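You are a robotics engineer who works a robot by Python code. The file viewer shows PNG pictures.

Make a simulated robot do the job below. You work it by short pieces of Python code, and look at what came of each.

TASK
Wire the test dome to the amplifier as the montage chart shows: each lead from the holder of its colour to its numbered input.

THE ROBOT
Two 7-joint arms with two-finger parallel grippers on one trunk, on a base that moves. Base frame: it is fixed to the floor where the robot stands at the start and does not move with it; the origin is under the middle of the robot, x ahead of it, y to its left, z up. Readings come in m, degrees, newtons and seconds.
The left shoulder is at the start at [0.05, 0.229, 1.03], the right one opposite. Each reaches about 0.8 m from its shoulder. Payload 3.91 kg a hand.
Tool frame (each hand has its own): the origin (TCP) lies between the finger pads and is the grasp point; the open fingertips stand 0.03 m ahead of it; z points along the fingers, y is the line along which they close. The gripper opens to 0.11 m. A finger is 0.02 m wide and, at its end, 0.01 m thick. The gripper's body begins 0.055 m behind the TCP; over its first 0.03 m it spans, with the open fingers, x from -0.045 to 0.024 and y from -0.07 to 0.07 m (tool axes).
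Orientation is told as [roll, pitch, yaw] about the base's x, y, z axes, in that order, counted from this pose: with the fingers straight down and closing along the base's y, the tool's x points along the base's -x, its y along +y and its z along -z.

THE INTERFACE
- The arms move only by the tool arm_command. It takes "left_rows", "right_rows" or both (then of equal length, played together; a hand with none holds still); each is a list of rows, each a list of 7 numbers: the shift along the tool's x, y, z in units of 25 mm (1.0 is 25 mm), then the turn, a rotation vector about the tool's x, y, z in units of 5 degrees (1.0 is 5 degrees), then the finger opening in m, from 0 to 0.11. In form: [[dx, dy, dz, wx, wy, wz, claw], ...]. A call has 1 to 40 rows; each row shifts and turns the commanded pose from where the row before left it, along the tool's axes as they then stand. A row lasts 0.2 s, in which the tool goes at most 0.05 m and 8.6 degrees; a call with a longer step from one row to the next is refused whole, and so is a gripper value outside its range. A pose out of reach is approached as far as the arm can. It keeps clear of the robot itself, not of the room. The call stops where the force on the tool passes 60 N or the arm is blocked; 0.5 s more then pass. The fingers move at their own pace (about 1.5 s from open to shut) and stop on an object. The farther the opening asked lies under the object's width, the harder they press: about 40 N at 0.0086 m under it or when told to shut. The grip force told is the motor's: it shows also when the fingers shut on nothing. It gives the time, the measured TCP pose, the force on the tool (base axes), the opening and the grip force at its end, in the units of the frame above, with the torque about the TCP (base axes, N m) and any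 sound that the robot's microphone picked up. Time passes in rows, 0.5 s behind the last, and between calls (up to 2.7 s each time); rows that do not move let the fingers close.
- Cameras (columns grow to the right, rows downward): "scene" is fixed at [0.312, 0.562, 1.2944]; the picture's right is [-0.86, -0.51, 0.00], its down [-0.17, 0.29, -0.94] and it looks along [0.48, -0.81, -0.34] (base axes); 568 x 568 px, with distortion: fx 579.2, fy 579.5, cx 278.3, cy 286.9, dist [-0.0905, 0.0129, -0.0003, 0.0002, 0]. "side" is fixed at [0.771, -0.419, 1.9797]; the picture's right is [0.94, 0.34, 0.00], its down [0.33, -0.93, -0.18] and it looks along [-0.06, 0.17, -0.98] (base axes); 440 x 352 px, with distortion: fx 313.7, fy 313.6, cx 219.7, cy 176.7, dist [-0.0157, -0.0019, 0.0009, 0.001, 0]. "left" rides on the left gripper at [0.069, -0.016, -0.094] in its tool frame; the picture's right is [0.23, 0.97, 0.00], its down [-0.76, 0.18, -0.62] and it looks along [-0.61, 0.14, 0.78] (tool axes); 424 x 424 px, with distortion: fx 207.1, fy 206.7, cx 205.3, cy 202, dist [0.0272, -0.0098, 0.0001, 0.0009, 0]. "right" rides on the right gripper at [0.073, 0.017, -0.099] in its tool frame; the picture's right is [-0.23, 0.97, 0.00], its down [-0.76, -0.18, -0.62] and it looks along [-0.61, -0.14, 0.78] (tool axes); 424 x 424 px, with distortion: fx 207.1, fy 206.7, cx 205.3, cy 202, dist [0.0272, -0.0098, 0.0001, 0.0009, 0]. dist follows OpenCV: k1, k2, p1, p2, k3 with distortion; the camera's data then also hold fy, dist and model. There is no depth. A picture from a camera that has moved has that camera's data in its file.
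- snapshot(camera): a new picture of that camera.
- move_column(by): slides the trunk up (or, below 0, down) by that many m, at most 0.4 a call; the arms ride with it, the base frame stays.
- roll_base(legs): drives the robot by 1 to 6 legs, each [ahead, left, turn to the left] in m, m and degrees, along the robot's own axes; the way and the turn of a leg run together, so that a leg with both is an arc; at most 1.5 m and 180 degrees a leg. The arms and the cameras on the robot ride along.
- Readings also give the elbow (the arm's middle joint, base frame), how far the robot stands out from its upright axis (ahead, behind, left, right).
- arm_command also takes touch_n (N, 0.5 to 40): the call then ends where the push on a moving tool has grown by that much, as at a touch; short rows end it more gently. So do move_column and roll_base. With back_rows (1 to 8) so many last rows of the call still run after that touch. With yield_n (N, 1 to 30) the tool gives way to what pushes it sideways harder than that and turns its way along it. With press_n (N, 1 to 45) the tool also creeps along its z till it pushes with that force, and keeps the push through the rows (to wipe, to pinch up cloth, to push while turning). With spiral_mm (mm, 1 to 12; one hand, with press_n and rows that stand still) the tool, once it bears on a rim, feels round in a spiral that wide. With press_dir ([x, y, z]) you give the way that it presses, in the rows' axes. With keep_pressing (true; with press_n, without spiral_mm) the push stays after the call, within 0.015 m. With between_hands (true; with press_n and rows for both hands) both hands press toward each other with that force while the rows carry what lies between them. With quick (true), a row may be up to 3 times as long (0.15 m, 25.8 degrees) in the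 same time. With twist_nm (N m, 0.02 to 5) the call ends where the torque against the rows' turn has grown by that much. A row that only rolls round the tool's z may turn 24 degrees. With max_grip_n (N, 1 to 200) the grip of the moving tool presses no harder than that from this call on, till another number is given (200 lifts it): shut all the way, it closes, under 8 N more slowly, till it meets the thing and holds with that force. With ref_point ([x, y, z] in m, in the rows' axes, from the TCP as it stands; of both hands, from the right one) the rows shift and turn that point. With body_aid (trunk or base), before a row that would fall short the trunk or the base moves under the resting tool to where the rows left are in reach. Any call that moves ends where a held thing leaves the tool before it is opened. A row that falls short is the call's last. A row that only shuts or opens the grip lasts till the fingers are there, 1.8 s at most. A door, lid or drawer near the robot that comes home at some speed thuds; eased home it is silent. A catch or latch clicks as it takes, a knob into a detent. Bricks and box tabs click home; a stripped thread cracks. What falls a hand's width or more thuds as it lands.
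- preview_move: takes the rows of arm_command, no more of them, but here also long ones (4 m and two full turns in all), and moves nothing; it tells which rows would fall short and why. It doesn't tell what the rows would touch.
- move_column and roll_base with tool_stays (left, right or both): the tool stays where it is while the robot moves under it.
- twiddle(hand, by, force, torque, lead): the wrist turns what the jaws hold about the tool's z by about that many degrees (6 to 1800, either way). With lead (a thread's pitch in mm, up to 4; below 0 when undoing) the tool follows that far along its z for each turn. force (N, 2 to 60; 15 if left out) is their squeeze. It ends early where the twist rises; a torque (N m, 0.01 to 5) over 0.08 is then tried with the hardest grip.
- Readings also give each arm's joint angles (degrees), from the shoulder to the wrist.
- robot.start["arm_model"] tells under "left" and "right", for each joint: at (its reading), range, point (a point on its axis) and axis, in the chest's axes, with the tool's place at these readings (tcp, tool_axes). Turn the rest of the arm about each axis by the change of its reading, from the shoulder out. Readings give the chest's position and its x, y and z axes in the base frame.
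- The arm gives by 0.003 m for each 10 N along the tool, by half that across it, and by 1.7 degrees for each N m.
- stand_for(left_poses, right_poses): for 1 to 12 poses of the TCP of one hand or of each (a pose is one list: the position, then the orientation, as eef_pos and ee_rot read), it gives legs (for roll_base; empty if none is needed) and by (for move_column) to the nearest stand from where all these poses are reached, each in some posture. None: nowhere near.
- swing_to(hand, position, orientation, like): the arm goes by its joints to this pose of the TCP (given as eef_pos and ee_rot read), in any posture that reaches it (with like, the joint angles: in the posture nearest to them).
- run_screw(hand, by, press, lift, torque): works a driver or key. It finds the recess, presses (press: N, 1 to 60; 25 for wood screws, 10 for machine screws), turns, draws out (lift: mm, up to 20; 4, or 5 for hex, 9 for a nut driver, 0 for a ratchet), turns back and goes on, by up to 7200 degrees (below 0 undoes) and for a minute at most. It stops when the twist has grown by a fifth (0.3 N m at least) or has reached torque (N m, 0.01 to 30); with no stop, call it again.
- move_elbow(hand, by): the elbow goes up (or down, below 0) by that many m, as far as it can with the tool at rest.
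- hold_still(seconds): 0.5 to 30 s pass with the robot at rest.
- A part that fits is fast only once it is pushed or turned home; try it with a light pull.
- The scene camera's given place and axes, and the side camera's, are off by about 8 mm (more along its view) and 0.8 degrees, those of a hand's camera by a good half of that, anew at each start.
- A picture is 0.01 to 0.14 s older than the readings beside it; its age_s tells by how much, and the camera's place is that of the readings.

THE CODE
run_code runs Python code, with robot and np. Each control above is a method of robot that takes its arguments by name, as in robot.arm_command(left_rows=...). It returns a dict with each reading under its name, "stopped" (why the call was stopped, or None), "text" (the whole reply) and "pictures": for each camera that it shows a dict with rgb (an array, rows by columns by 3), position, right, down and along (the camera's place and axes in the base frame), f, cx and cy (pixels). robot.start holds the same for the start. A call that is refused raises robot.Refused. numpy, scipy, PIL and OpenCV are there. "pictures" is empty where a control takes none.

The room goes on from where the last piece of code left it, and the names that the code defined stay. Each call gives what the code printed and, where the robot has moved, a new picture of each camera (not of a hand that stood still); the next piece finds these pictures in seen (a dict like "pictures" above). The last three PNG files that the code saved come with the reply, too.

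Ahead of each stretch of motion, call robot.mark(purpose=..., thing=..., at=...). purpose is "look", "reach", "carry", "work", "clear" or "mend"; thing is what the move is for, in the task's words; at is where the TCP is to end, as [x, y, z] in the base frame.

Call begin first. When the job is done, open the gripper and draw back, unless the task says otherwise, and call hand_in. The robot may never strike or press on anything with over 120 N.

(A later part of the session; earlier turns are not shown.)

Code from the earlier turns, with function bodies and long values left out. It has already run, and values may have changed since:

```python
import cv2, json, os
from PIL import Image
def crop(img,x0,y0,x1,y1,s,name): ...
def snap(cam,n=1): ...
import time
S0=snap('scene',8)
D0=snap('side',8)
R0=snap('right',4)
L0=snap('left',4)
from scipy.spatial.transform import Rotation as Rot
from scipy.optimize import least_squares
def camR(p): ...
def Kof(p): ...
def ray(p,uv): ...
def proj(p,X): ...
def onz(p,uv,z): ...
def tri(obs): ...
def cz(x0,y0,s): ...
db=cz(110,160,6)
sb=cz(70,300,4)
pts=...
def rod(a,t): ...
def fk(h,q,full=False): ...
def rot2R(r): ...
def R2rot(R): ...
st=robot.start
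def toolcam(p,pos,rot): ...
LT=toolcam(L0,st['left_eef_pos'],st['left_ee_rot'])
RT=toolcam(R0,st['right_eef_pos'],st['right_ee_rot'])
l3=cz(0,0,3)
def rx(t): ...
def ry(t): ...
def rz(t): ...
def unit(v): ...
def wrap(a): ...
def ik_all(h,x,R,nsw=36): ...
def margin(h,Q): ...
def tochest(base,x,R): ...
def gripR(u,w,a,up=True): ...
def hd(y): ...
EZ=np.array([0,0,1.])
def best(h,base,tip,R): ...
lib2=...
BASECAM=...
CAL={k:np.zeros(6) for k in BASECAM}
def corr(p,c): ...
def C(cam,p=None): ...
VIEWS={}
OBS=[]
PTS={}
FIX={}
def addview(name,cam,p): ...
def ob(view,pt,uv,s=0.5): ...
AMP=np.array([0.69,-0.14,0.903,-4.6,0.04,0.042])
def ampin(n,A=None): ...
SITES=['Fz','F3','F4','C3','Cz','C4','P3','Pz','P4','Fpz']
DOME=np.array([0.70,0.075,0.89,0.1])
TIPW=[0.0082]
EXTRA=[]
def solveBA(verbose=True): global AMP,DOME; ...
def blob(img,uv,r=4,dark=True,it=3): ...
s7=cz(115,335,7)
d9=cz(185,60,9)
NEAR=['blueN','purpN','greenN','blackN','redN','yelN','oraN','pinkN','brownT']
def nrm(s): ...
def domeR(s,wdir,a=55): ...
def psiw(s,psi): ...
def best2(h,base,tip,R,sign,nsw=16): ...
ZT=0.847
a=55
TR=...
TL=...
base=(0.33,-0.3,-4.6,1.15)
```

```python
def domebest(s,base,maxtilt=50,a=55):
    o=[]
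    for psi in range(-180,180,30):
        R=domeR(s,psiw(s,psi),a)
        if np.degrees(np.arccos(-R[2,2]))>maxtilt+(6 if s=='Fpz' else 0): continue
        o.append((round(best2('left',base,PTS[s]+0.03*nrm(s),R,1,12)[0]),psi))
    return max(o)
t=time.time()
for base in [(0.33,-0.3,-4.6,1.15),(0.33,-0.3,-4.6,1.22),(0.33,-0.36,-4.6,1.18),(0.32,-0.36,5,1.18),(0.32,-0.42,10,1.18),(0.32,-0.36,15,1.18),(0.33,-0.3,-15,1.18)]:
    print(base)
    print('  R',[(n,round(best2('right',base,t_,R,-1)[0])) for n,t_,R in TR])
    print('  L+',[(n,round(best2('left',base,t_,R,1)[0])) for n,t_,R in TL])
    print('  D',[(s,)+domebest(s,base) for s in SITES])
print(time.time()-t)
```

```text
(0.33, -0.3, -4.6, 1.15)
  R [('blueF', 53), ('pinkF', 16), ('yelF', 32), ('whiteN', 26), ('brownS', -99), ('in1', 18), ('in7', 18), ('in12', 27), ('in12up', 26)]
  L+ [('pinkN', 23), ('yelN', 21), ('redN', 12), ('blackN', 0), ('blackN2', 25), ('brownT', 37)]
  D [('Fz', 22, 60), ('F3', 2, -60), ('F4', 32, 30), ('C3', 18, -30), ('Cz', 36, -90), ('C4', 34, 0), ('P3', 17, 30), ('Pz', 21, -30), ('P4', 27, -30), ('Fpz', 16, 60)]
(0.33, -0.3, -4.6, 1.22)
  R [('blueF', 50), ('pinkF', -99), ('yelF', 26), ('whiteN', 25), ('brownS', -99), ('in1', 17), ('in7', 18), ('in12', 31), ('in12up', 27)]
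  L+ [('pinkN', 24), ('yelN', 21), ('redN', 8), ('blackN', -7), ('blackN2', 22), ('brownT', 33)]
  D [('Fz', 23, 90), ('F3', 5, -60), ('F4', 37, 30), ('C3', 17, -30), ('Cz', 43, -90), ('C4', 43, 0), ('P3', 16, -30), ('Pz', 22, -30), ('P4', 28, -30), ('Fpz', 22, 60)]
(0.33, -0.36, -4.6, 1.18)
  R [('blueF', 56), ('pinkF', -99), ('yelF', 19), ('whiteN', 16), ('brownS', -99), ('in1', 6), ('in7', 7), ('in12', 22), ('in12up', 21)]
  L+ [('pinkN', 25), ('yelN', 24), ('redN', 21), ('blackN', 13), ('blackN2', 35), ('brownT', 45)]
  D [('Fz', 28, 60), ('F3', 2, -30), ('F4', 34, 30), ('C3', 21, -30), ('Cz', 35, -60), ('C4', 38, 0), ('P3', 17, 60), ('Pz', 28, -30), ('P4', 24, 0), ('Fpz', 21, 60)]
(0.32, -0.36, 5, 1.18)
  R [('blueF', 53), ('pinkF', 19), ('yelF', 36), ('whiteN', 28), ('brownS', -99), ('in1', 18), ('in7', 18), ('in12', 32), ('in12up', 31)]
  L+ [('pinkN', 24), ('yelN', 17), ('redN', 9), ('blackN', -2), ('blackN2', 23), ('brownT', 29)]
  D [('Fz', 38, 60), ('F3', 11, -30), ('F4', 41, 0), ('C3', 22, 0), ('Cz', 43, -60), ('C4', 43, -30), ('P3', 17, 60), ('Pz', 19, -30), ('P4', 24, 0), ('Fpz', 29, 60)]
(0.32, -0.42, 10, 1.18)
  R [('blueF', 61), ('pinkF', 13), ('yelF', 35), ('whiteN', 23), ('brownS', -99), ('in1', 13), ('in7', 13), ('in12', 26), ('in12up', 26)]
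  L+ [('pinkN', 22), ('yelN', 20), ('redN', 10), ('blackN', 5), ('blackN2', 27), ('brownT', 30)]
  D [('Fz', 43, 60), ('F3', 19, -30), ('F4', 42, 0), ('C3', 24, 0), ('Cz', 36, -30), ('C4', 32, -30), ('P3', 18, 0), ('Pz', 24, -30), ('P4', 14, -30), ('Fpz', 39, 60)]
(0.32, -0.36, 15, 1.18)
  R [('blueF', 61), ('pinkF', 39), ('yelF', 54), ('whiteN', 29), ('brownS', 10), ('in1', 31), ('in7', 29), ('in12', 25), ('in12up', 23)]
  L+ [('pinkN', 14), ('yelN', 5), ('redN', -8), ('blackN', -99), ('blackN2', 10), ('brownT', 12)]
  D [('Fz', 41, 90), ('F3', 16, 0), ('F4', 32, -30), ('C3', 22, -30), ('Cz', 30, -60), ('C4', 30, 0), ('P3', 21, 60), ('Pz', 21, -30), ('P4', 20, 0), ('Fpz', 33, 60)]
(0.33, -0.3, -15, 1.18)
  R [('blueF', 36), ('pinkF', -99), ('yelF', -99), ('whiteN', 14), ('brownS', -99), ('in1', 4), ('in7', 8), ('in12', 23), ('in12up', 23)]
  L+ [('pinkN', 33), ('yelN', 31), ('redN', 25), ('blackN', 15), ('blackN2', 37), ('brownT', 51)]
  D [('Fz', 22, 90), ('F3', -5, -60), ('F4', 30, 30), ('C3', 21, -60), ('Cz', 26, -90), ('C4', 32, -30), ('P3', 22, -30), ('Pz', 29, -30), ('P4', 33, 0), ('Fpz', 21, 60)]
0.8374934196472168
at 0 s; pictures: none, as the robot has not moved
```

```python
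print('legs',onz(C('right',R0),l3(487,330),0),onz(C('right',R0),l3(975,252),0))
robot.mark(purpose='reach',thing='leads on the table',at=[0.70,-0.73,1.33])
r=robot.move_column(by=0.15);print(r['stopped'],r['chest position'])
d=rz(-2.55+0.1)@np.array([0.322,-0.3605,0])
r=robot.roll_base(legs=[[float(d[0]),float(d[1]),5.1]]);print(r['text']);last=r
```

```text
legs [ 0.5501 -0.7034  0.    ] [0.6254 0.1859 0.    ]
None [0.0004, -0.0009, 1.1777]
time_s: 6.6
left_eef_pos: [0.6778, -0.3391, 1.3306]
left_ee_rot: [0.0, 0.0, 4.9]
left_contact_force: [-0.1, -0.7, 0.4]
left_moment: [-0.02, -0.01, 0.02]
left_width: 0.1103
left_gripper_force: 0.0
left_joint angles: [130.1, 8.4, -77.1, 73.7, -53.4, 115.5, -101.5]
left_elbow: [0.5882, -0.0867, 1.3825]
right_eef_pos: [0.7073, -0.734, 1.3288]
right_ee_rot: [0.0, 0.1, 4.9]
right_contact_force: [-0.3, -0.2, 0.3]
right_moment: [-0.03, 0.01, -0.01]
right_width: 0.1097
right_gripper_force: 0.0
right_joint angles: [-6.2, 129.6, 34.3, 82.7, -49.8, 114.9, -163.5]
right_elbow: [0.4529, -0.8164, 1.3799]
trunk travel left (down, up): [-0.397, 0.106]
robot x, y, heading: [0.3273, -0.364, 5.2]
stands out: [0.398, 0.295, 0.321, 0.531]
chest position: [0.327, -0.3658, 1.1759]
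chest axes: [[0.9964, 0.085, -0.0001], [-0.085, 0.9964, 0.0002], [0.0001, -0.0002, 1.0]]
at 7 s; pictures: scene, right, left, side
```

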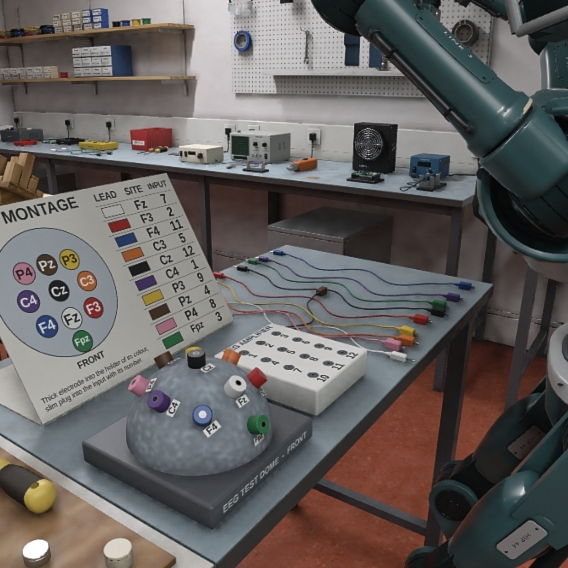

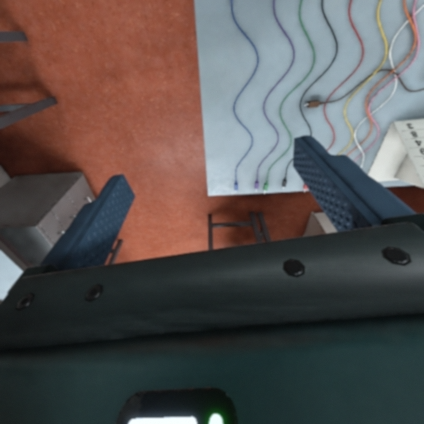

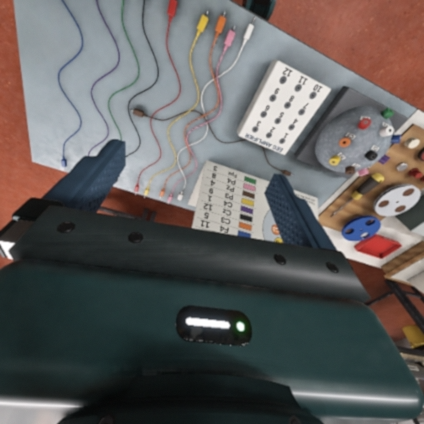

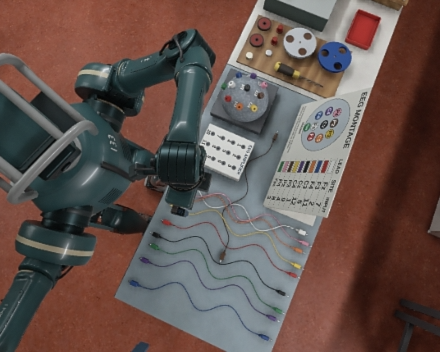

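```python
L1=snap('left',8);R1=snap('right',6);S1=snap('scene',6)
for h,p in (('left',L1),('right',R1)):
    c=toolcam(p,last[h+'_eef_pos'],last[h+'_ee_rot']);print({k:c[k] for k in ['position','right','down','along']}, p['position'], seen[h]['position'])
    x,R=fk(h,last[h+'_joint angles']);Rc=np.array(last['chest axes']).T
    print(Rc@x+last['chest position'],(np.array(last['chest axes'])@x+last['chest position']),last[h+'_eef_pos'])
crop(L1['rgb'],110,0,290,210,6,'a.png')
crop(R1['rgb'],290,0,424,200,6,'b.png')
crop(S1['rgb'],215,280,425,365,6,'c.png')
```

```text
{'position': array([ 0.0684, -0.0152, -0.0933]), 'right': array([0.2273, 0.9739, 0.0004]), 'down': array([-0.7617,  0.1781, -0.623 ]), 'along': array([-0.6067,  0.1413,  0.7823])} [ 0.6109 -0.3601  1.4239] [ 0.6109 -0.3601  1.4239]
[ 0.6782 -0.3381  1.3287] [ 0.6778 -0.3979  1.3287] [0.6778, -0.3391, 1.3306]
{'position': array([ 0.0738,  0.0155, -0.099 ]), 'right': array([-0.2287,  0.9735, -0.0023]), 'down': array([-0.7603, -0.18  , -0.624 ]), 'along': array([-0.6079, -0.1409,  0.7813])} [ 0.6326 -0.7248  1.4279] [ 0.6326 -0.7248  1.4279]
[ 0.7083 -0.734   1.3268] [ 0.6404 -0.7932  1.3271] [0.7073, -0.734, 1.3288]
at 7 s; pictures: a.png, b.png, c.png
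```

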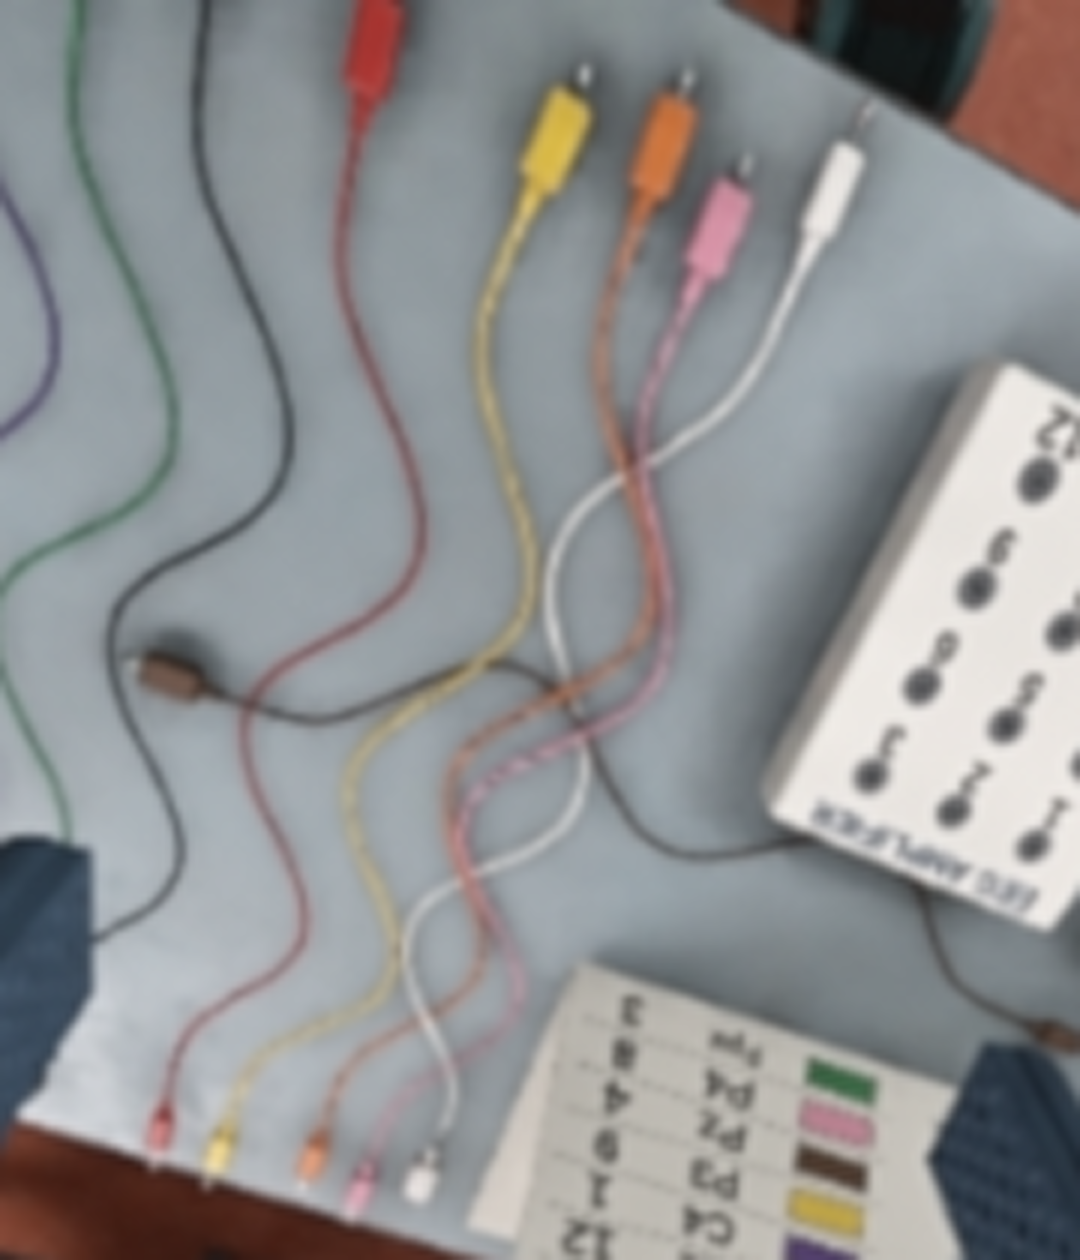

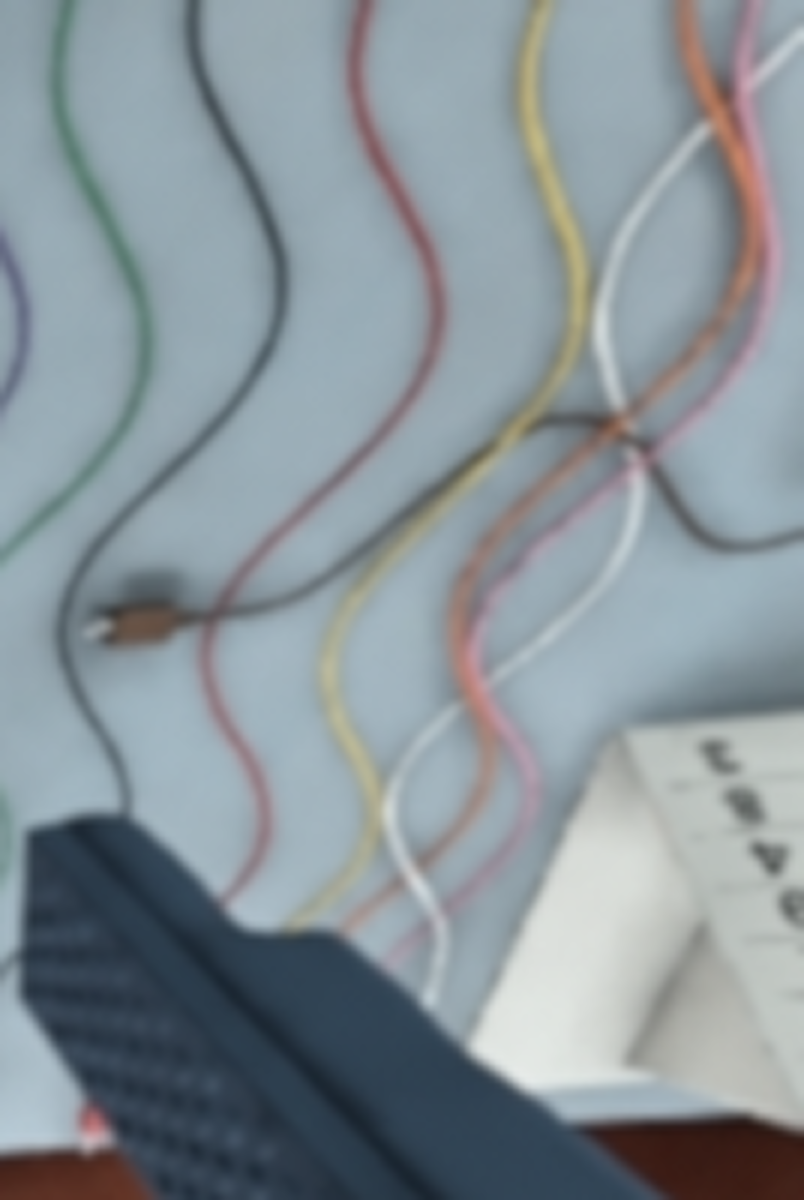

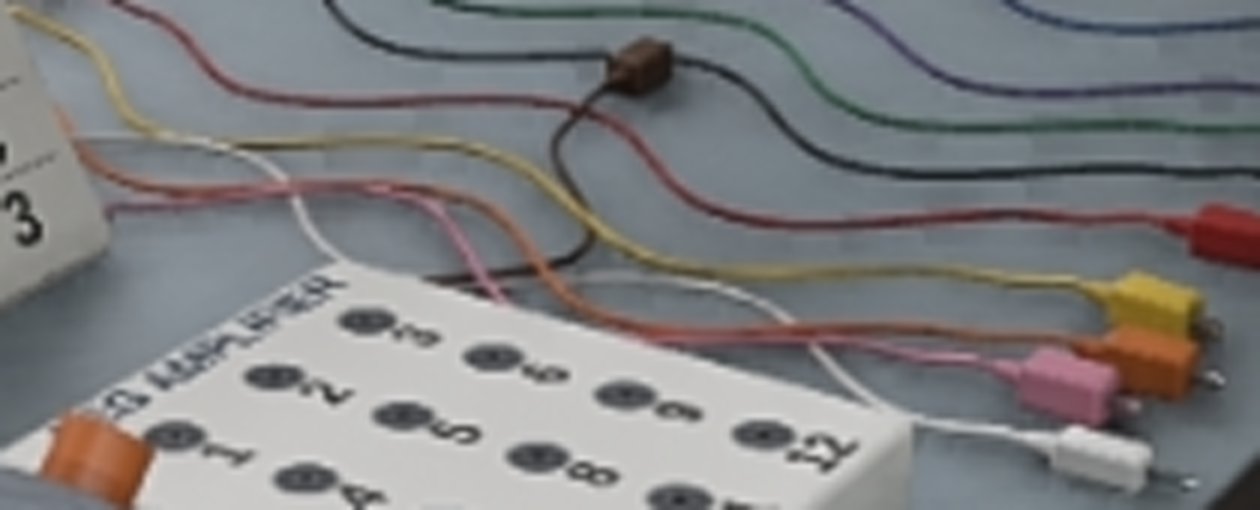

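```python
lib3=r'''
from scipy.interpolate import CubicSpline, PchipInterpolator
from scipy.spatial.transform import Slerp, RotationSpline
MOUNTS={'left':[],'right':[]}
ST={}
def learn(h,p,r):
    c=toolcam(p,r[h+'_eef_pos'],r[h+'_ee_rot']);MOUNTS[h].append((c['position'],camR(c)))
    t=np.mean([m[0] for m in MOUNTS[h]],0);t0={'left':np.array([0.069,-0.016,-0.094]),'right':np.array([0.073,0.017,-0.099])}[h]
    n=len(MOUNTS[h]);t=np.clip((t*n+t0*10)/(n+10),t0-0.0005,t0+0.0005)
    R=Rot.from_matrix([m[1] for m in MOUNTS[h]]).mean().as_matrix()
    b=BASECAM[h];b['position']=t;b['right'],b['down'],b['along']=R[:,0],R[:,1],R[:,2]
def tcp_of(h,p):
    b=BASECAM[h];R=camR(p)@camR(b).T;return np.array(p['position'])-R@b['position'],R
def note(r,hands=()):
    global last
    last=r
    for h in hands:
        p=r['pictures'].get(h) if r.get('pictures') else None
        if p is None: p=robot.snapshot(camera=h)['pictures'][h]
        learn(h,p,r);ST[h]=tcp_of(h,p)
    return r
def brief(r,h):
    x,R=ST[h]
    print(h,'t',r['time_s'],'stop',r['stopped'],'tcp',x,'rot',R2rot(R).round(1),'F',r[h+'_contact_force'],'M',r[h+'_moment'],'w',r[h+'_width'],'g',r[h+'_gripper_force'],'q',r[h+'_joint angles'])
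    ex=[l for l in r['text'].split('\n') if not l.startswith(('left_','right_','time_s','trunk travel','robot x','stands out','chest '))]
    if ex: print('   ',ex)
TIP=np.array([0,0,0.03])
def path(start,wps,v=0.04,w=7.5,ref=TIP,ease=2,vend=None):
    """start,(wps): TCP poses (x,R). smooth path of the ref point; returns TCP poses per row"""
    Ps=[start]+list(wps);X=np.array([x+R@ref for x,R in Ps]);Rs=Rot.from_matrix([R for x,R in Ps])
    d=np.maximum(np.linalg.norm(np.diff(X,axis=0),axis=1)/v,np.degrees((Rs[:-1].inv()*Rs[1:]).magnitude())/w)+1e-3
    t=np.r_[0,np.cumsum(d)];fx=PchipInterpolator(t,X);fr=Slerp(t,Rs)
    tt=np.linspace(0,t[-1],600);XX=fx(tt);RR=fr(tt);TT=XX-RR.apply(ref)
    ds=np.maximum(np.linalg.norm(np.diff(TT,axis=0),axis=1)/v,np.degrees((RR[:-1].inv()*RR[1:]).magnitude())/w)+1e-9
    s=np.r_[0,np.cumsum(ds)];L=s[-1]
    n=int(np.ceil(L))
    while True:
        k=np.arange(n);wt=np.minimum(1,np.minimum((k+1)/(ease+1),(n-k)/(ease+1)))
        if wt.sum()>=L: break
        n+=1
    ss=np.cumsum(wt)/wt.sum()*L;ti=np.clip(np.interp(ss,s,tt),0,t[-1])
    Ro=fr(ti).as_matrix();return [(x-R@ref,R) for x,R in zip(fx(ti),Ro)]
def torows(start,poses,grip):
    rows=[];x0,R0=start
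    g=grip if np.ndim(grip) else [grip]*len(poses)
    for (x,R),gg in zip(poses,g):
        rows.append([float(a) for a in np.r_[R0.T@(x-x0)/0.025,np.degrees(Rot.from_matrix(R0.T@R).as_rotvec())/5,gg]]);x0,R0=x,R
    return rows
def tipP(tip,R): return (np.array(tip,float)-R@TIP,R)
def prev(**kw):
    r=robot.preview_move(**kw);print('preview:',r['text']);return r
def cmd(quiet=False,**kw):
    hs=[h for h in('left','right') if h+'_rows' in kw]
    r=note(robot.arm_command(**kw),hs)
    if not quiet:
        for h in hs: brief(r,h)
    return r
def baseof(r=None):
    r=last if r is None else r;c=r['chest position'];return (c[0],c[1],r['robot x, y, heading'][2],c[2])
def iksel(h,pose,like,nsw=72):
    xc,Rc=tochest(baseof(),*pose);Q=ik_all(h,xc,Rc,nsw);Q=Q[margin(h,Q)>0]
    if len(Q)==0: return None
    return Q[np.argmin(((Q-like)**2).sum(1))]
def fkw(h,q):
    b=baseof();x,R,Pp,A=fk(h,q,True);Rb=rz(b[2]);o=np.array([b[0],b[1],b[3]]);return Rb@x+o,Rb@R,Pp@Rb.T+o
def mark(purpose,thing,at): robot.mark(purpose=purpose,thing=thing,at=[round(float(a),4) for a in at])
def show(p,name,box=None,s=3,pts=None,cam=None):
    img=p['rgb'];H,W=img.shape[:2];x0,y0,x1,y1=box or (0,0,W,H)
    c=cv2.resize(img[y0:y1,x0:x1],None,fx=s,fy=s,interpolation=cv2.INTER_CUBIC).copy()
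    if pts is not None:
        for u,v in proj(C(cam,p),np.array(pts)):
            if abs(u)<2000 and abs(v)<2000: cv2.drawMarker(c,(int(round((u-x0+0.5)*s-0.5)),int(round((v-y0+0.5)*s-0.5))),(0,255,255),cv2.MARKER_CROSS,7,1)
    Image.fromarray(c).save(name)
'''
exec(lib3)
learn('left',L0,st);learn('right',R0,st);note(last,('left','right'));print(ST, BASECAM['left']['position'],BASECAM['right']['position'])
addview('L1','left',L1);addview('R1','right',R1)
show(L1,'a.png',(230,50,410,200),6,[ampin(i) for i in range(1,13)]+[PTS[s] for s in SITES],'left')
```

```text
{'left': (array([ 0.6783, -0.3383,  1.3299]), array([[-0.9964, -0.0849, -0.0008],
       [-0.0849,  0.9964,  0.    ],
       [ 0.0008,  0.0001, -1.    ]])), 'right': (array([ 0.7068, -0.7355,  1.3287]), array([[-0.9966, -0.0829, -0.0017],
       [-0.0829,  0.9966,  0.0009],
       [ 0.0016,  0.001 , -1.    ]]))} [ 0.0691 -0.016  -0.0939] [ 0.0732  0.0169 -0.099 ]
at 7 s; pictures: a.png
```

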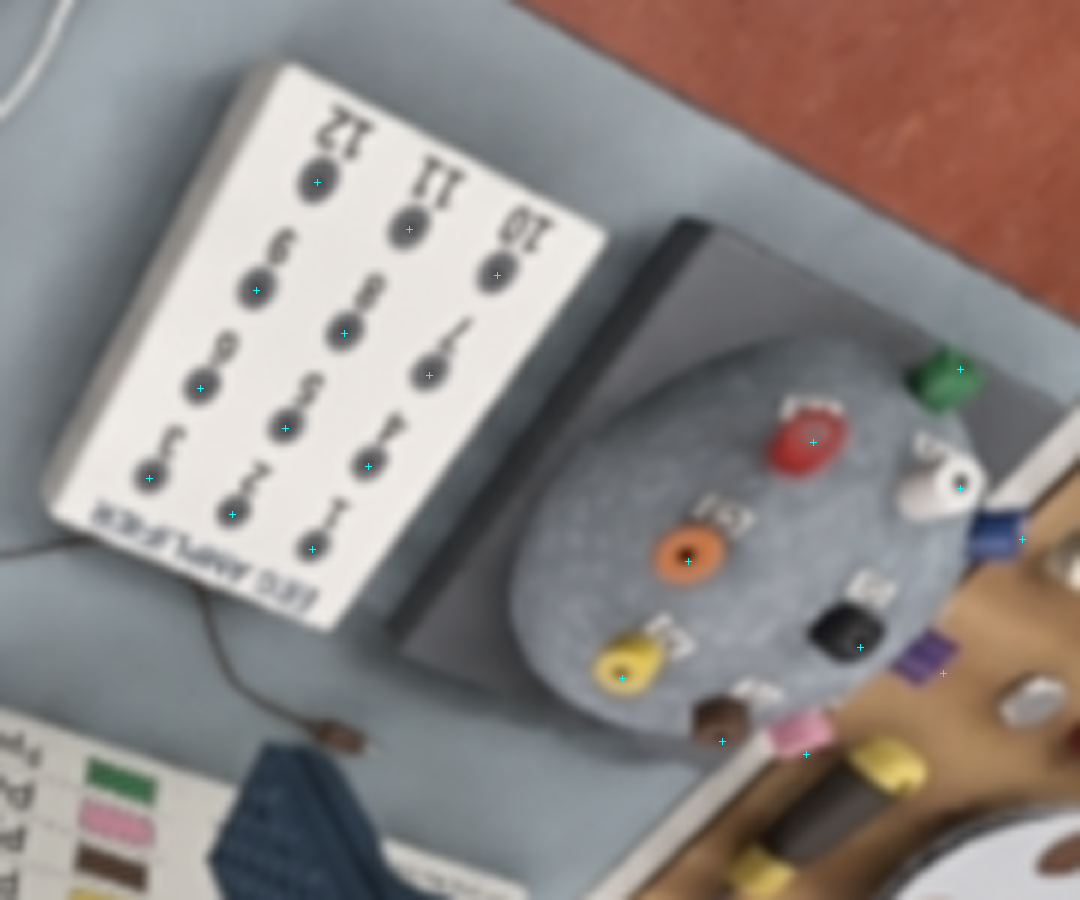

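```python
z6=cz(230,50,6)
for n in range(1,13): ob('L1','in%d'%n,blob(L1['rgbf'],proj(C('left',L1),ampin(n))[0],4.0),0.25)
for n,uv in {'C3':(688,554),'P3':(622,672),'Fz':(960,482),'F3':(815,433)}.items(): ob('L1',n,z6(*uv),0.3)
a6=cz(110,0,6);b6=cz(290,0,6)
for k,uv in {'yelN':(557,141),'oraN':(664,148),'pinkN':(720,230),'whiteN':(833,193),'brownT':(172,677),'redF':(160,1132),'yelF':(219,1155),'oraF':(312,1162),'pinkF':(360,1192),'whiteF':(421,1182)}.items(): ob('L1',k,a6(*uv),0.6)
ob('R1','brownT',b6(141,624),0.5)
for k,uv in {'whiteF':db(1154,433),'pinkF':db(1170,498),'oraF':db(1132,541),'yelF':db(1124,634),'redF':db(1099,688),'brownS':d9(814,688)}.items(): ob('D0',k,uv,0.5)
ob('L1','brownS',z6(340,737),0.7)
EXTRA.append(lambda P,A,D:[(P[n][2]-P['corner'][2]-0.006)/0.0015 for n in ['redF','yelF','oraF','pinkF','brownS']])
dd=solveBA()
for n in PTS:
    if n not in SITES: print(n,PTS[n])
zz=PTS['corner'][2]
cl=C('left',L1)
for nm,a_,b_ in [('whiteN len',(849,143),(817,240)),('whiteN pin',(849,143),(870,103)),('yelN len',(574,92),(541,190)),('yelN w',(538,128),(577,150)),('yel pin',(574,92),(587,66))]:
    print(nm,np.linalg.norm(onz(cl,a6(*a_),zz+0.012)-onz(cl,a6(*b_),zz+0.012)))
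show(R1,'a.png',(190,130,330,210),7)
```

```text
scene [ 0.6 12.1 16.6] [-0.32  0.47  0.04] sd [2.3 2.6 3.1] [0.14 0.15 0.15]
side [-3.1 -0.4  1.1] [ 0.41  0.49 -0.13] sd [6.1 5.6 2.5] [0.29 0.32 0.15]
left [  2.5   3.5 -14. ] [0.1  0.14 0.08] sd [0.7 0.8 1. ] [0.23 0.16 0.1 ]
right [-0.9  0.6 12.3] [ 0.2   0.09 -0.2 ] sd [0.7 0.8 0.8] [0.28 0.22 0.18]
amp [ 0.686  -0.1306  0.892  -4.4283  0.0399  0.042 ] [0.0015 0.0015 0.0013 0.1775 0.0001 0.0002]
dome [0.6947 0.0865 0.8808 0.1015] [0.0015 0.0021 0.0027 0.0018] tipw [np.float64(0.008280791300846928)]
S0 37 rms 0.33; D0 43 rms 0.27; L0 8 rms 0.66; R0 9 rms 0.39; LT 4 rms 0.66; RT 4 rms 1.11; L1 27 rms 0.16; R1 1 rms 0.16; 
worst [('RT', '@Lb', array([-0.28, -1.71])), ('RT', '@Rb', array([0.05, 1.23])), ('S0', 'Pz', array([ 0.09, -1.17])), ('L0', 'in12', array([-1.07,  0.29])), ('D0', 'Fpz', array([-0.85, -0.57])), ('R0', 'corner', array([-0.08,  1.02]))]
blackF [ 1.0401 -0.5271  0.8532]
blackN [ 0.5637 -0.4913  0.8546]
blueF [ 1.0304 -0.6816  0.8532]
blueN [ 0.5534 -0.6679  0.8552]
brownT [ 0.8084 -0.4787  0.8552]
corner [ 0.5045 -0.7327  0.8472]
greenF [ 1.0471 -0.5854  0.8531]
greenN [ 0.5729 -0.5301  0.8556]
oraN [ 0.5761 -0.3346  0.8554]
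pinkN [ 0.5907 -0.3078  0.8553]
purpF [ 1.0344 -0.6154  0.8533]
purpN [ 0.5593 -0.5846  0.8553]
redN [ 0.5818 -0.4374  0.855 ]
whiteN [ 0.569  -0.2722  0.8532]
yelN [ 0.5862 -0.3712  0.8562]
brownS [ 0.8489 -0.0029  0.8531]
oraF [ 1.0538 -0.3709  0.8533]
pinkF [ 1.0674 -0.3398  0.8532]
redF [ 1.06   -0.4566  0.8532]
whiteF [ 1.0468 -0.3074  0.8561]
yelF [ 1.065  -0.4227  0.8533]
whiteN len 0.027477627326519795
whiteN pin 0.011793207798523057
yelN len 0.028157381089239014
yelN w 0.014726499183437271
yel pin 0.007837132212129925
at 7 s; pictures: a.png
```

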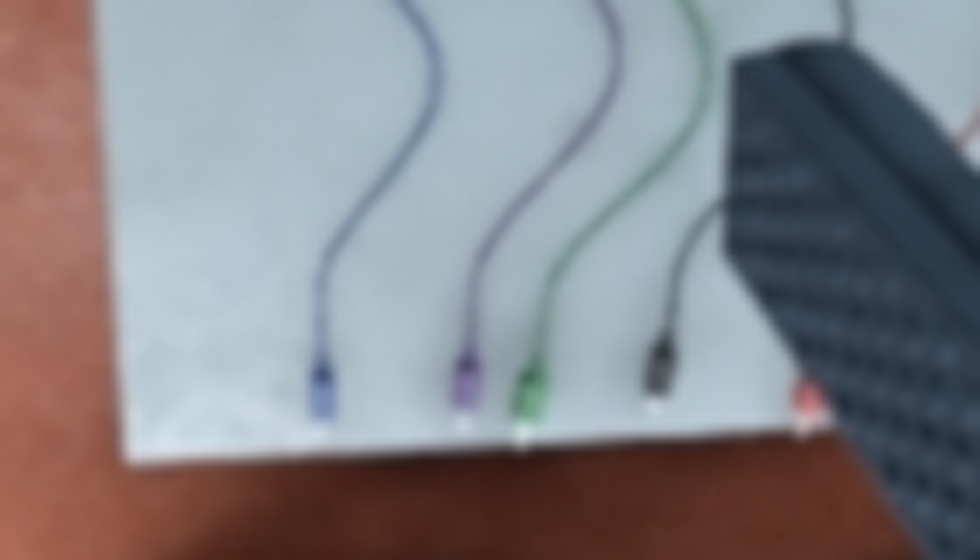

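```python
ZT=0.8472
Rp=gripR(hd(-4),EZ,55)
P1=tipP([0.86,-0.42,1.02],Rp)
def cont(h,poses,q,wm=0.0):
    out=[]
    for P_ in poses:
        xc,Rc=tochest(baseof(),*P_);Q=ik_all(h,xc,Rc,72)
        if len(Q)==0: out.append(None);continue
        m=margin(h,Q);c=((Q-q)**2).sum(1)+30*np.clip(20-m,0,None)**2
        q=Q[np.argmin(c)];out.append(q)
    return out
q0=np.array(last['right_joint angles'])
for like in ([70,40,-80,100,30,-60,-100],[40,50,-40,100,10,-70,-60],[20,70,-20,100,0,-70,-30]):
    q1=iksel('right',P1,np.array(like));print('q1',q1.round(),'elbow',fkw('right',q1)[2][3])
    for s in np.linspace(0,1,9):
        x,R,Pp=fkw('right',q0+(q1-q0)*s);print('    ',x.round(3),Pp[5].round(3))
    seq=[tipP(PTS['oraF']+[0,0,0.003],Rp),tipP([0.95,-0.35,0.98],Rp),tipP([0.82,-0.25,1.0],gripR(unit([0.5,0.3,-0.7]),unit(np.cross(unit([0.5,0.3,-0.7]),np.cross(unit([0.3,-0.6,0.4]),unit([0.5,0.3,-0.7])))),55)),tipP(ampin(5)+[0,0,0.02],gripR(-EZ,hd(-95),55))]
    for q in cont('right',seq,q1): print('  ->',q.round(),fkw('right',q)[2][3].round(3))
```

```text
q1 [ 78.  31. -83. 121.  26. -99. -90.] elbow [ 0.6797 -0.707   1.1207]
     [ 0.71  -0.732  1.327] [ 0.711 -0.732  1.517]
     [ 0.758 -0.736  1.289] [ 0.7   -0.819  1.45 ]
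     [ 0.812 -0.732  1.277] [ 0.705 -0.864  1.363]
     [ 0.866 -0.728  1.27 ] [ 0.726 -0.857  1.274]
     [ 0.918 -0.711  1.243] [ 0.755 -0.801  1.203]
     [ 0.957 -0.655  1.192] [ 0.777 -0.708  1.162]
     [ 0.96  -0.561  1.13 ] [ 0.775 -0.597  1.147]
     [ 0.914 -0.466  1.074] [ 0.741 -0.491  1.148]
     [ 0.836 -0.418  1.037] [ 0.68  -0.407  1.146]
  -> [ 70.   7. -92.  53.  18. -55. -95.] [ 0.689 -0.579  1.068]
  -> [ 77.  16. -86.  91.  23. -85. -94.] [ 0.698 -0.629  1.108]
  -> [ 61.  16. -53.  92.  75. -76. -85.] [ 0.674 -0.637  1.042]
  -> [ 47.  -5. -60.  92.  46. -81.  -6.] [ 0.625 -0.526  0.975]
q1 [  64.   28.  -69.  121.   16. -104. -103.] elbow [ 0.6648 -0.6942  1.0572]
     [ 0.71  -0.732  1.327] [ 0.711 -0.732  1.517]
     [ 0.764 -0.735  1.287] [ 0.704 -0.816  1.448]
     [ 0.82  -0.731  1.274] [ 0.71  -0.859  1.36 ]
     [ 0.873 -0.731  1.265] [ 0.729 -0.855  1.27 ]
     [ 0.921 -0.723  1.237] [ 0.754 -0.804  1.195]
     [ 0.957 -0.681  1.184] [ 0.774 -0.716  1.149]
     [ 0.962 -0.595  1.12 ] [ 0.773 -0.608  1.131]
     [ 0.919 -0.493  1.067] [ 0.742 -0.499  1.135]
     [ 0.836 -0.418  1.037] [ 0.68  -0.407  1.146]
  -> [  61.    6.  -73.   53.    7.  -57. -106.] [ 0.672 -0.575  1.03 ]
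  -> [  63.   13.  -68.   91.    9.  -89. -108.] [ 0.677 -0.616  1.042]
  -> [ 49.   3. -33.  92.  58. -93. -92.] [ 0.643 -0.575  0.986]
  -> [ 44.  -7. -57.  92.  43. -84.  -9.] [ 0.613 -0.517  0.964]
q1 [  59.   26.  -64.  121.   13. -105. -107.] elbow [ 0.658  -0.6868  1.0374]
     [ 0.71  -0.732  1.327] [ 0.711 -0.732  1.517]
     [ 0.766 -0.735  1.286] [ 0.706 -0.816  1.447]
     [ 0.822 -0.731  1.272] [ 0.712 -0.859  1.358]
     [ 0.875 -0.732  1.263] [ 0.73  -0.854  1.267]
     [ 0.922 -0.726  1.235] [ 0.754 -0.804  1.192]
     [ 0.957 -0.687  1.181] [ 0.773 -0.717  1.143]
     [ 0.962 -0.604  1.117] [ 0.772 -0.61   1.125]
     [ 0.92  -0.5    1.065] [ 0.742 -0.5    1.131]
     [ 0.836 -0.418  1.037] [ 0.68  -0.407  1.146]
  -> [  59.    5.  -69.   53.    4.  -57. -109.] [ 0.667 -0.573  1.022]
  -> [  59.   12.  -64.   91.    6.  -90. -111.] [ 0.67  -0.609  1.027]
  -> [ 47.   0. -29.  92.  55. -96. -94.] [ 0.636 -0.56   0.979]
  -> [ 44.  -7. -57.  92.  43. -84.  -9.] [ 0.613 -0.517  0.964]
at 7 s; pictures: none, as the robot has not moved
```

```python
q1=iksel('right',P1,np.array([85,35,-95,121,35,-95,-80]));print(q1.round())
mark('reach','orange lead, slim plug',P1[0])
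r=note(robot.swing_to(hand='right',position=P1[0].tolist(),orientation=R2rot(P1[1]).tolist(),like=q1.tolist()),('right',));brief(r,'right');print(P1[0],r['right_eef_pos'],r['right_elbow'])
R2=snap('right',6);show(R2,'a.png',(60,0,424,280),3)
```

```text
[ 88.  31. -94. 121.  32. -95. -82.]
right t 12.4 stop None tcp [ 0.8341 -0.4181  1.0378] rot [  0.   54.9 175.9] F [0.1, -1.0, 0.8] M [-0.03, 0.01, -0.04] w 0.1097 g 0.0 q [85.8, 30.6, -92.8, 119.9, 30.1, -95.5, -83.2]
[ 0.8355 -0.4183  1.0372] [0.8357, -0.4187, 1.0362] [0.6834, -0.7058, 1.1606]
at 12 s; pictures: scene, right, side, a.png
```

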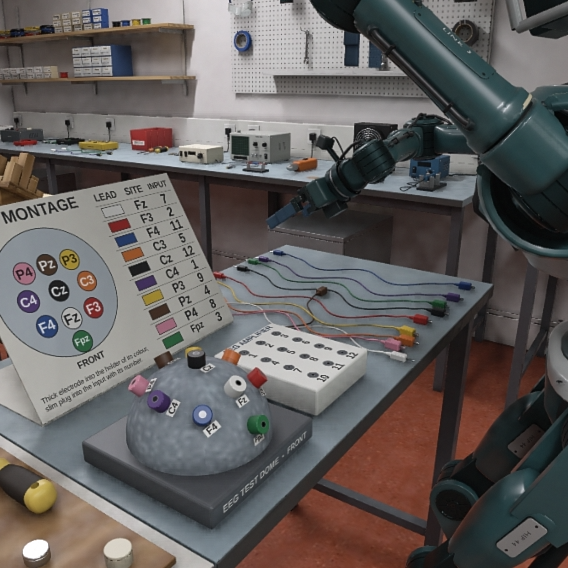

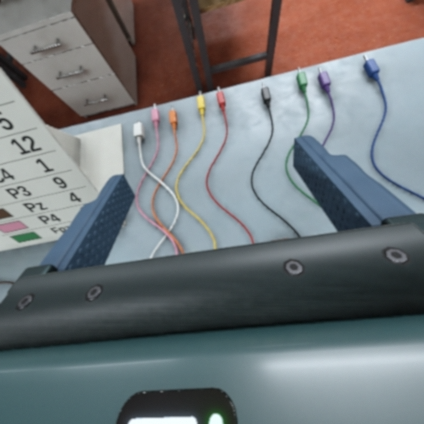

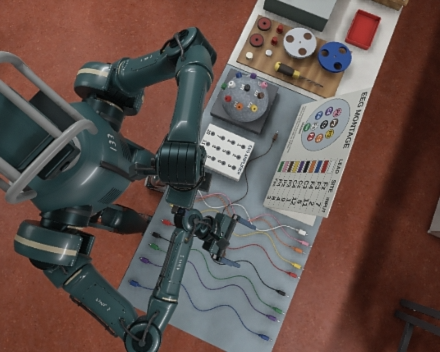

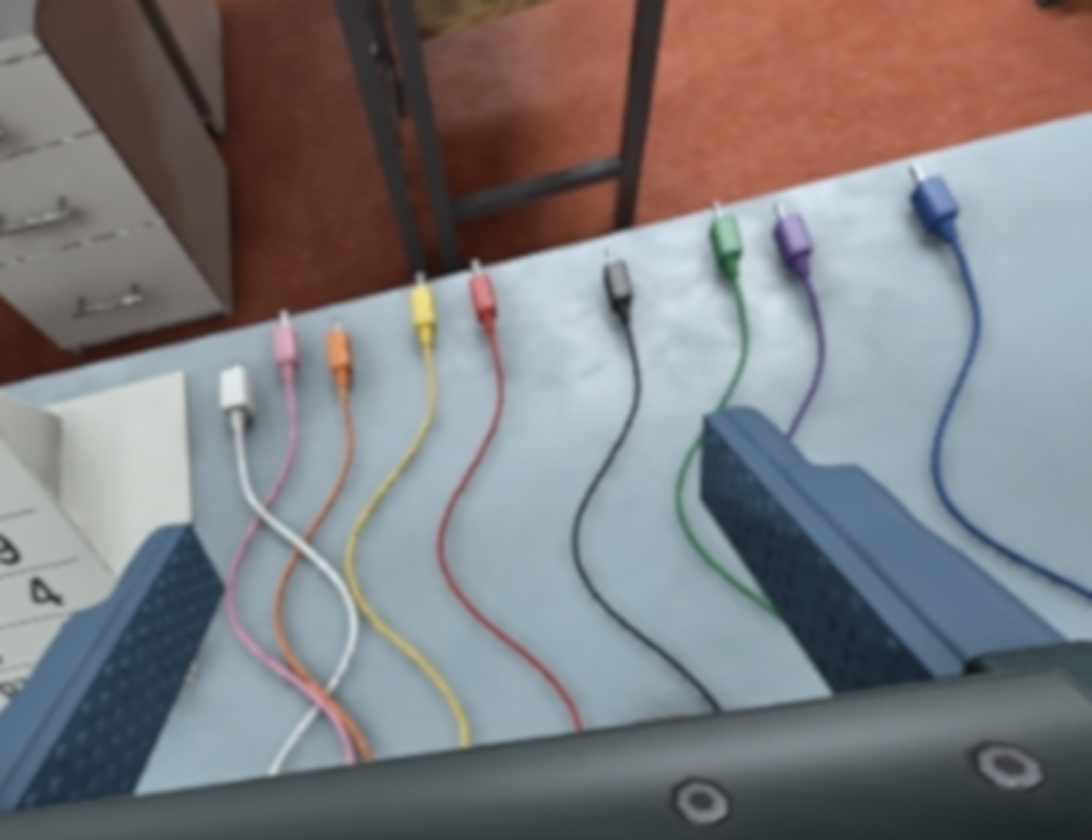

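```python
R2=snap('right',12);show(R2,'a.png',(125,85,235,265),8);S2=snap('scene',4);show(S2,'b.png',(250,105,420,255),6)
```

```text
at 12 s; pictures: a.png, b.png
```

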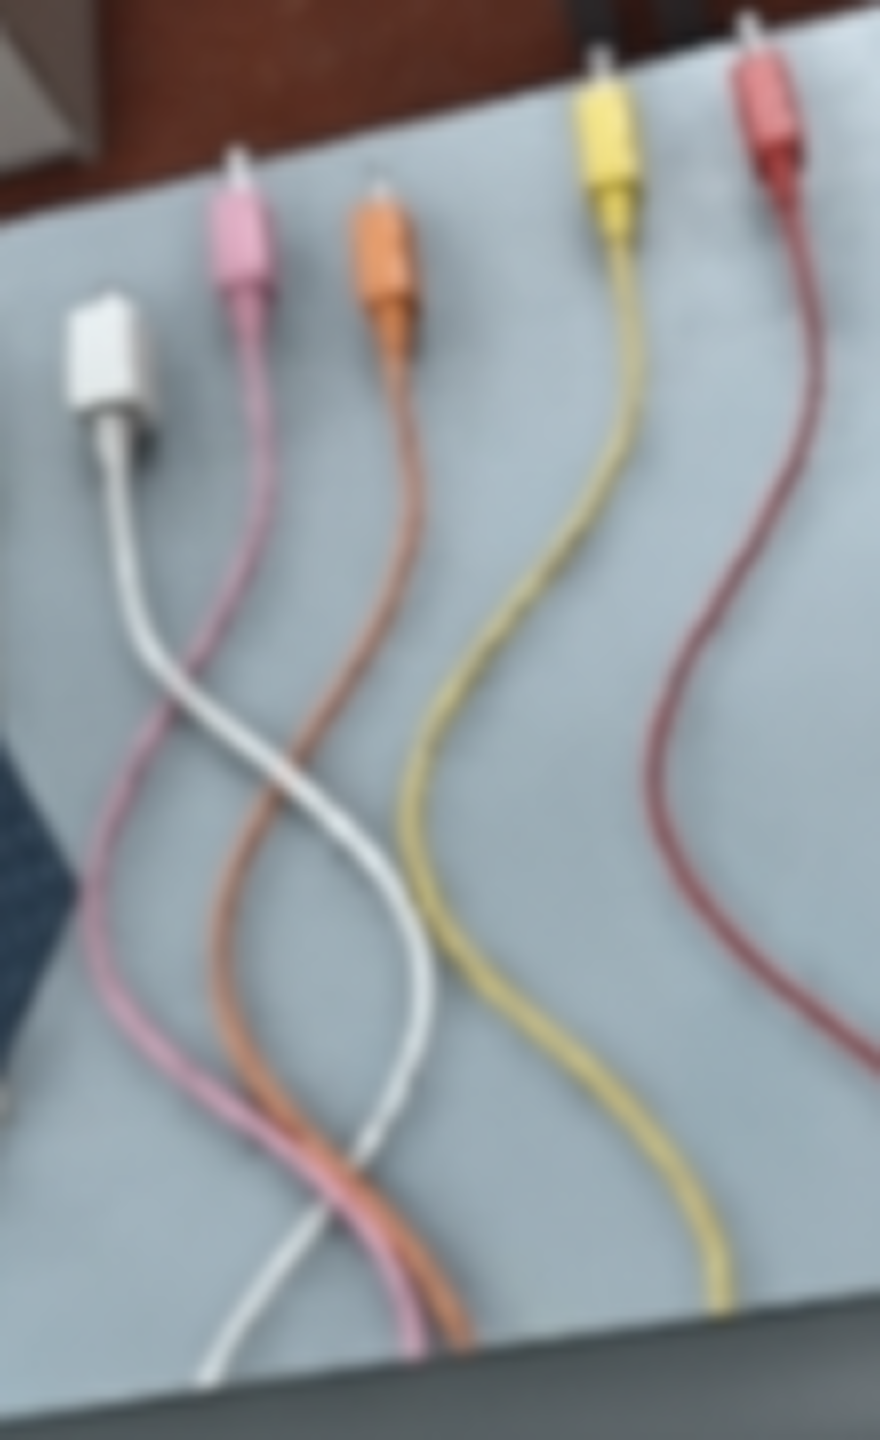

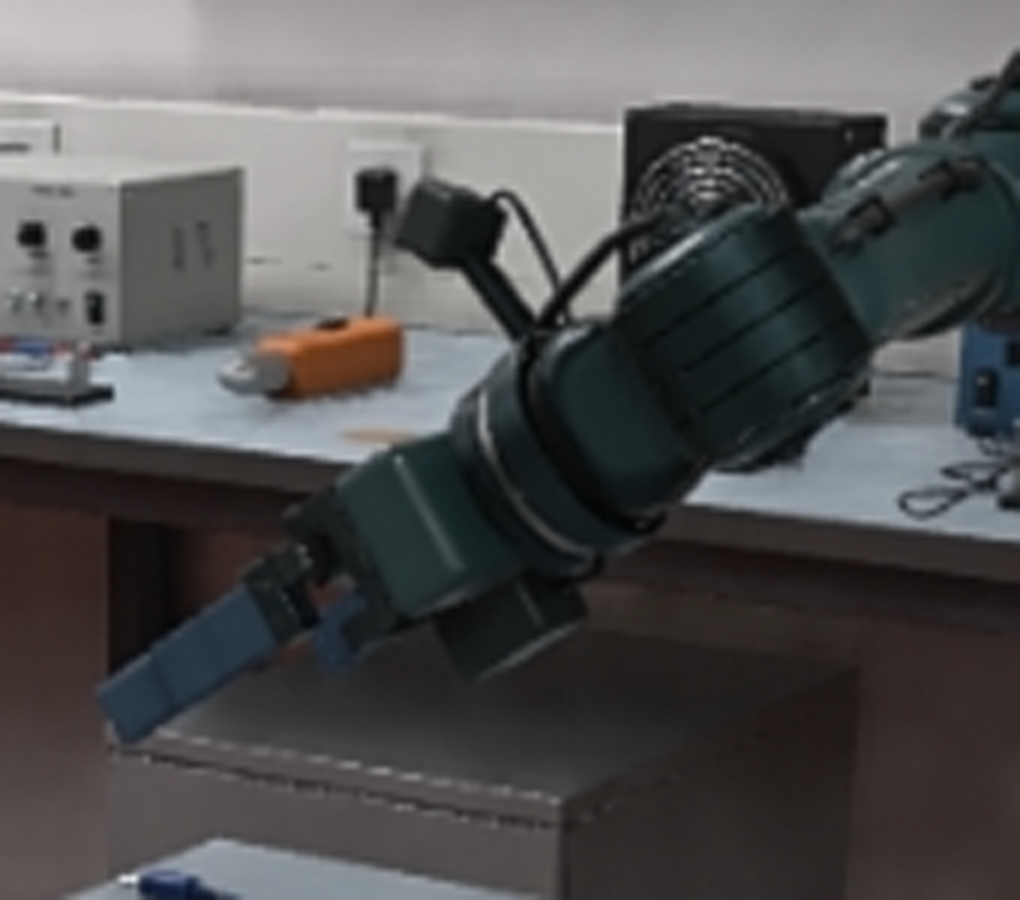

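```python
addview('R2','right',R2);e8=cz(125,85,8);e3=cz(60,0,3)
for k,uv in {'whiteF':e8(110,362),'pinkF':e8(243,243),'oraF':e8(386,258),'yelF':e8(608,140),'redF':e8(767,104),'blackF':e3(618,280),'greenF':e3(726,240),'purpF':e3(793,240),'blueF':e3(935,205)}.items(): ob('R2',k,uv,0.4)
dd=solveBA();ZT=PTS['corner'][2];print(ZT)
cr=C('right',R2)
def axis2(cam,a_,b_,z):
    A,B=onz(cam,a_,z),onz(cam,b_,z);d=A-B;return A,B,np.degrees(np.arctan2(d[1],d[0]))
print('red',PTS['redF'],axis2(cr,e8(745,15),e8(790,205),ZT+0.006))
print('yel',PTS['yelF'],axis2(cr,e8(599,50),e8(621,245),ZT+0.006))
print('pink',PTS['pinkF'],axis2(cr,e8(236,148),e8(252,345),ZT+0.006))
print('ora',PTS['oraF'],axis2(cr,e8(378,170),e8(398,360),ZT+0.006))
print('chart base corner',onz(cr,e3(184,372),ZT+0.003),onz(cr,e3(191,520),ZT+0.003))
Rp=gripR(hd(-5),EZ,55)
Pg=tipP(PTS['redF']+[-0.018,0.0015,0.035],Rp)
ps=path(ST['right'],[tipP([0.97,-0.445,0.94],Rp),Pg],v=0.035)
rows=torows(ST['right'],ps,0.026);print(len(rows));prev(right_rows=rows)
```

```text
scene [ 0.9 11.8 15.8] [-0.34  0.41  0.05] sd [2.2 2.5 2.8] [0.12 0.11 0.14]
side [-3.5 -0.4  0.8] [ 0.43  0.54 -0.17] sd [6.  5.3 2.2] [0.26 0.3  0.1 ]
left [  2.4   3.4 -14. ] [0.04 0.2  0.1 ] sd [0.5 0.6 0.9] [0.08 0.08 0.08]
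right [-1.   0.3 12.5] [ 0.14  0.17 -0.18] sd [0.5 0.6 0.8] [0.11 0.11 0.15]
amp [ 0.6863 -0.13    0.8922 -4.391   0.0399  0.042 ] [0.0007 0.0008 0.0011 0.1481 0.0001 0.0002]
dome [0.6949 0.0872 0.8813 0.1015] [0.0011 0.0016 0.0025 0.0017] tipw [np.float64(0.008283747139593128)]
S0 37 rms 0.36; D0 43 rms 0.3; L0 8 rms 0.66; R0 9 rms 0.41; LT 4 rms 0.66; RT 4 rms 1.08; L1 27 rms 0.19; R1 1 rms 0.17; R2 9 rms 0.12; 
worst [('RT', '@Lb', array([-0.31, -1.68])), ('S0', 'Pz', array([ 0.1 , -1.19])), ('RT', '@Rb', array([0.03, 1.19])), ('L0', 'in12', array([-1.07,  0.31])), ('R0', 'corner', array([-0.1 ,  1.09])), ('D0', 'Fpz', array([-0.85, -0.55]))]
0.8473230907903846
red [ 1.0612 -0.4561  0.8538] (array([ 1.0859, -0.4568,  0.8533]), array([ 1.036 , -0.4553,  0.8533]), np.float64(-1.7657997140240609))
yel [ 1.0654 -0.4221  0.8534] (array([ 1.089 , -0.4248,  0.8533]), array([ 1.0387, -0.4196,  0.8533]), np.float64(-5.889087656862954))
pink [ 1.068  -0.3392  0.8534] (array([ 1.0936, -0.3411,  0.8533]), array([ 1.0416, -0.3376,  0.8533]), np.float64(-3.819973344579009))
ora [ 1.0536 -0.37    0.8531] (array([ 1.0761, -0.3719,  0.8533]), array([ 1.0273, -0.3684,  0.8533]), np.float64(-4.028777124008609))
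chart base corner [ 1.0746 -0.273   0.8503] [ 0.9754 -0.2684  0.8503]
9
preview: every row is in reach
at 12 s; pictures: scene, side
```

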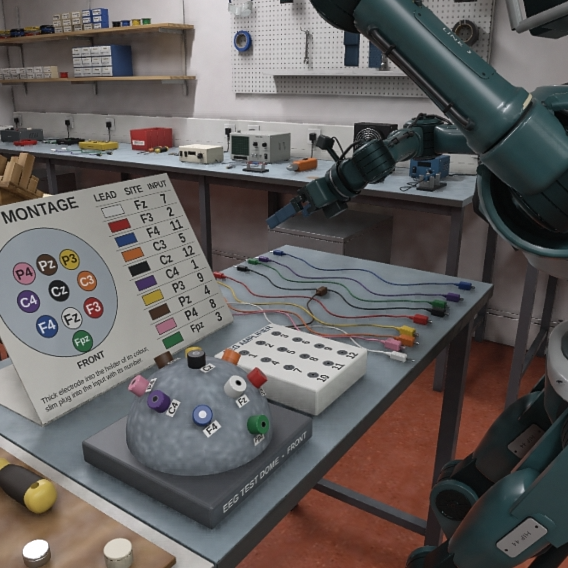

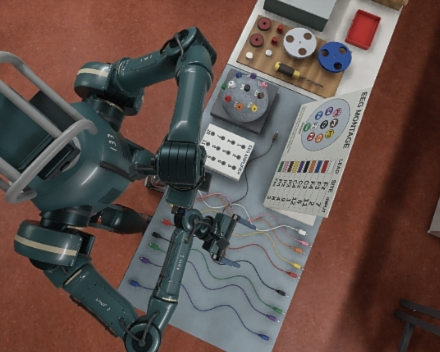

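```python
Rp=gripR(hd(-2),EZ,55)
Pg=tipP(PTS['redF']+[-0.012,0.0004,0.032],Rp)
ps=path(ST['right'],[tipP([0.97,-0.445,0.94],Rp),Pg],v=0.035)
mark('reach','red lead, slim plug',Pg[0])
r=cmd(right_rows=torows(ST['right'],ps,0.026));print(Pg[0],r['right_eef_pos'],r['right_elbow'])
R3=snap('right',6);show(R3,'a.png',(120,90,300,250),6,[PTS['redF'],PTS['yelF']],'right')
```

```text
right t 14.5 stop None tcp [ 1.0258 -0.4544  0.9035] rot [  0.1  55.1 178.1] F [-0.2, -0.8, -0.3] M [0.0, 0.01, -0.01] w 0.0265 g 0.1 q [74.8, 23.0, -97.2, 69.8, 22.2, -52.6, -94.8]
    ["right joints allow a turn about the tool's z of: [320.0, -110.0]"]
[ 1.0247 -0.4549  0.903 ] [1.0279, -0.4551, 0.9031] [0.6839, -0.6693, 1.1046]
at 15 s; pictures: scene, right, side, a.png
```

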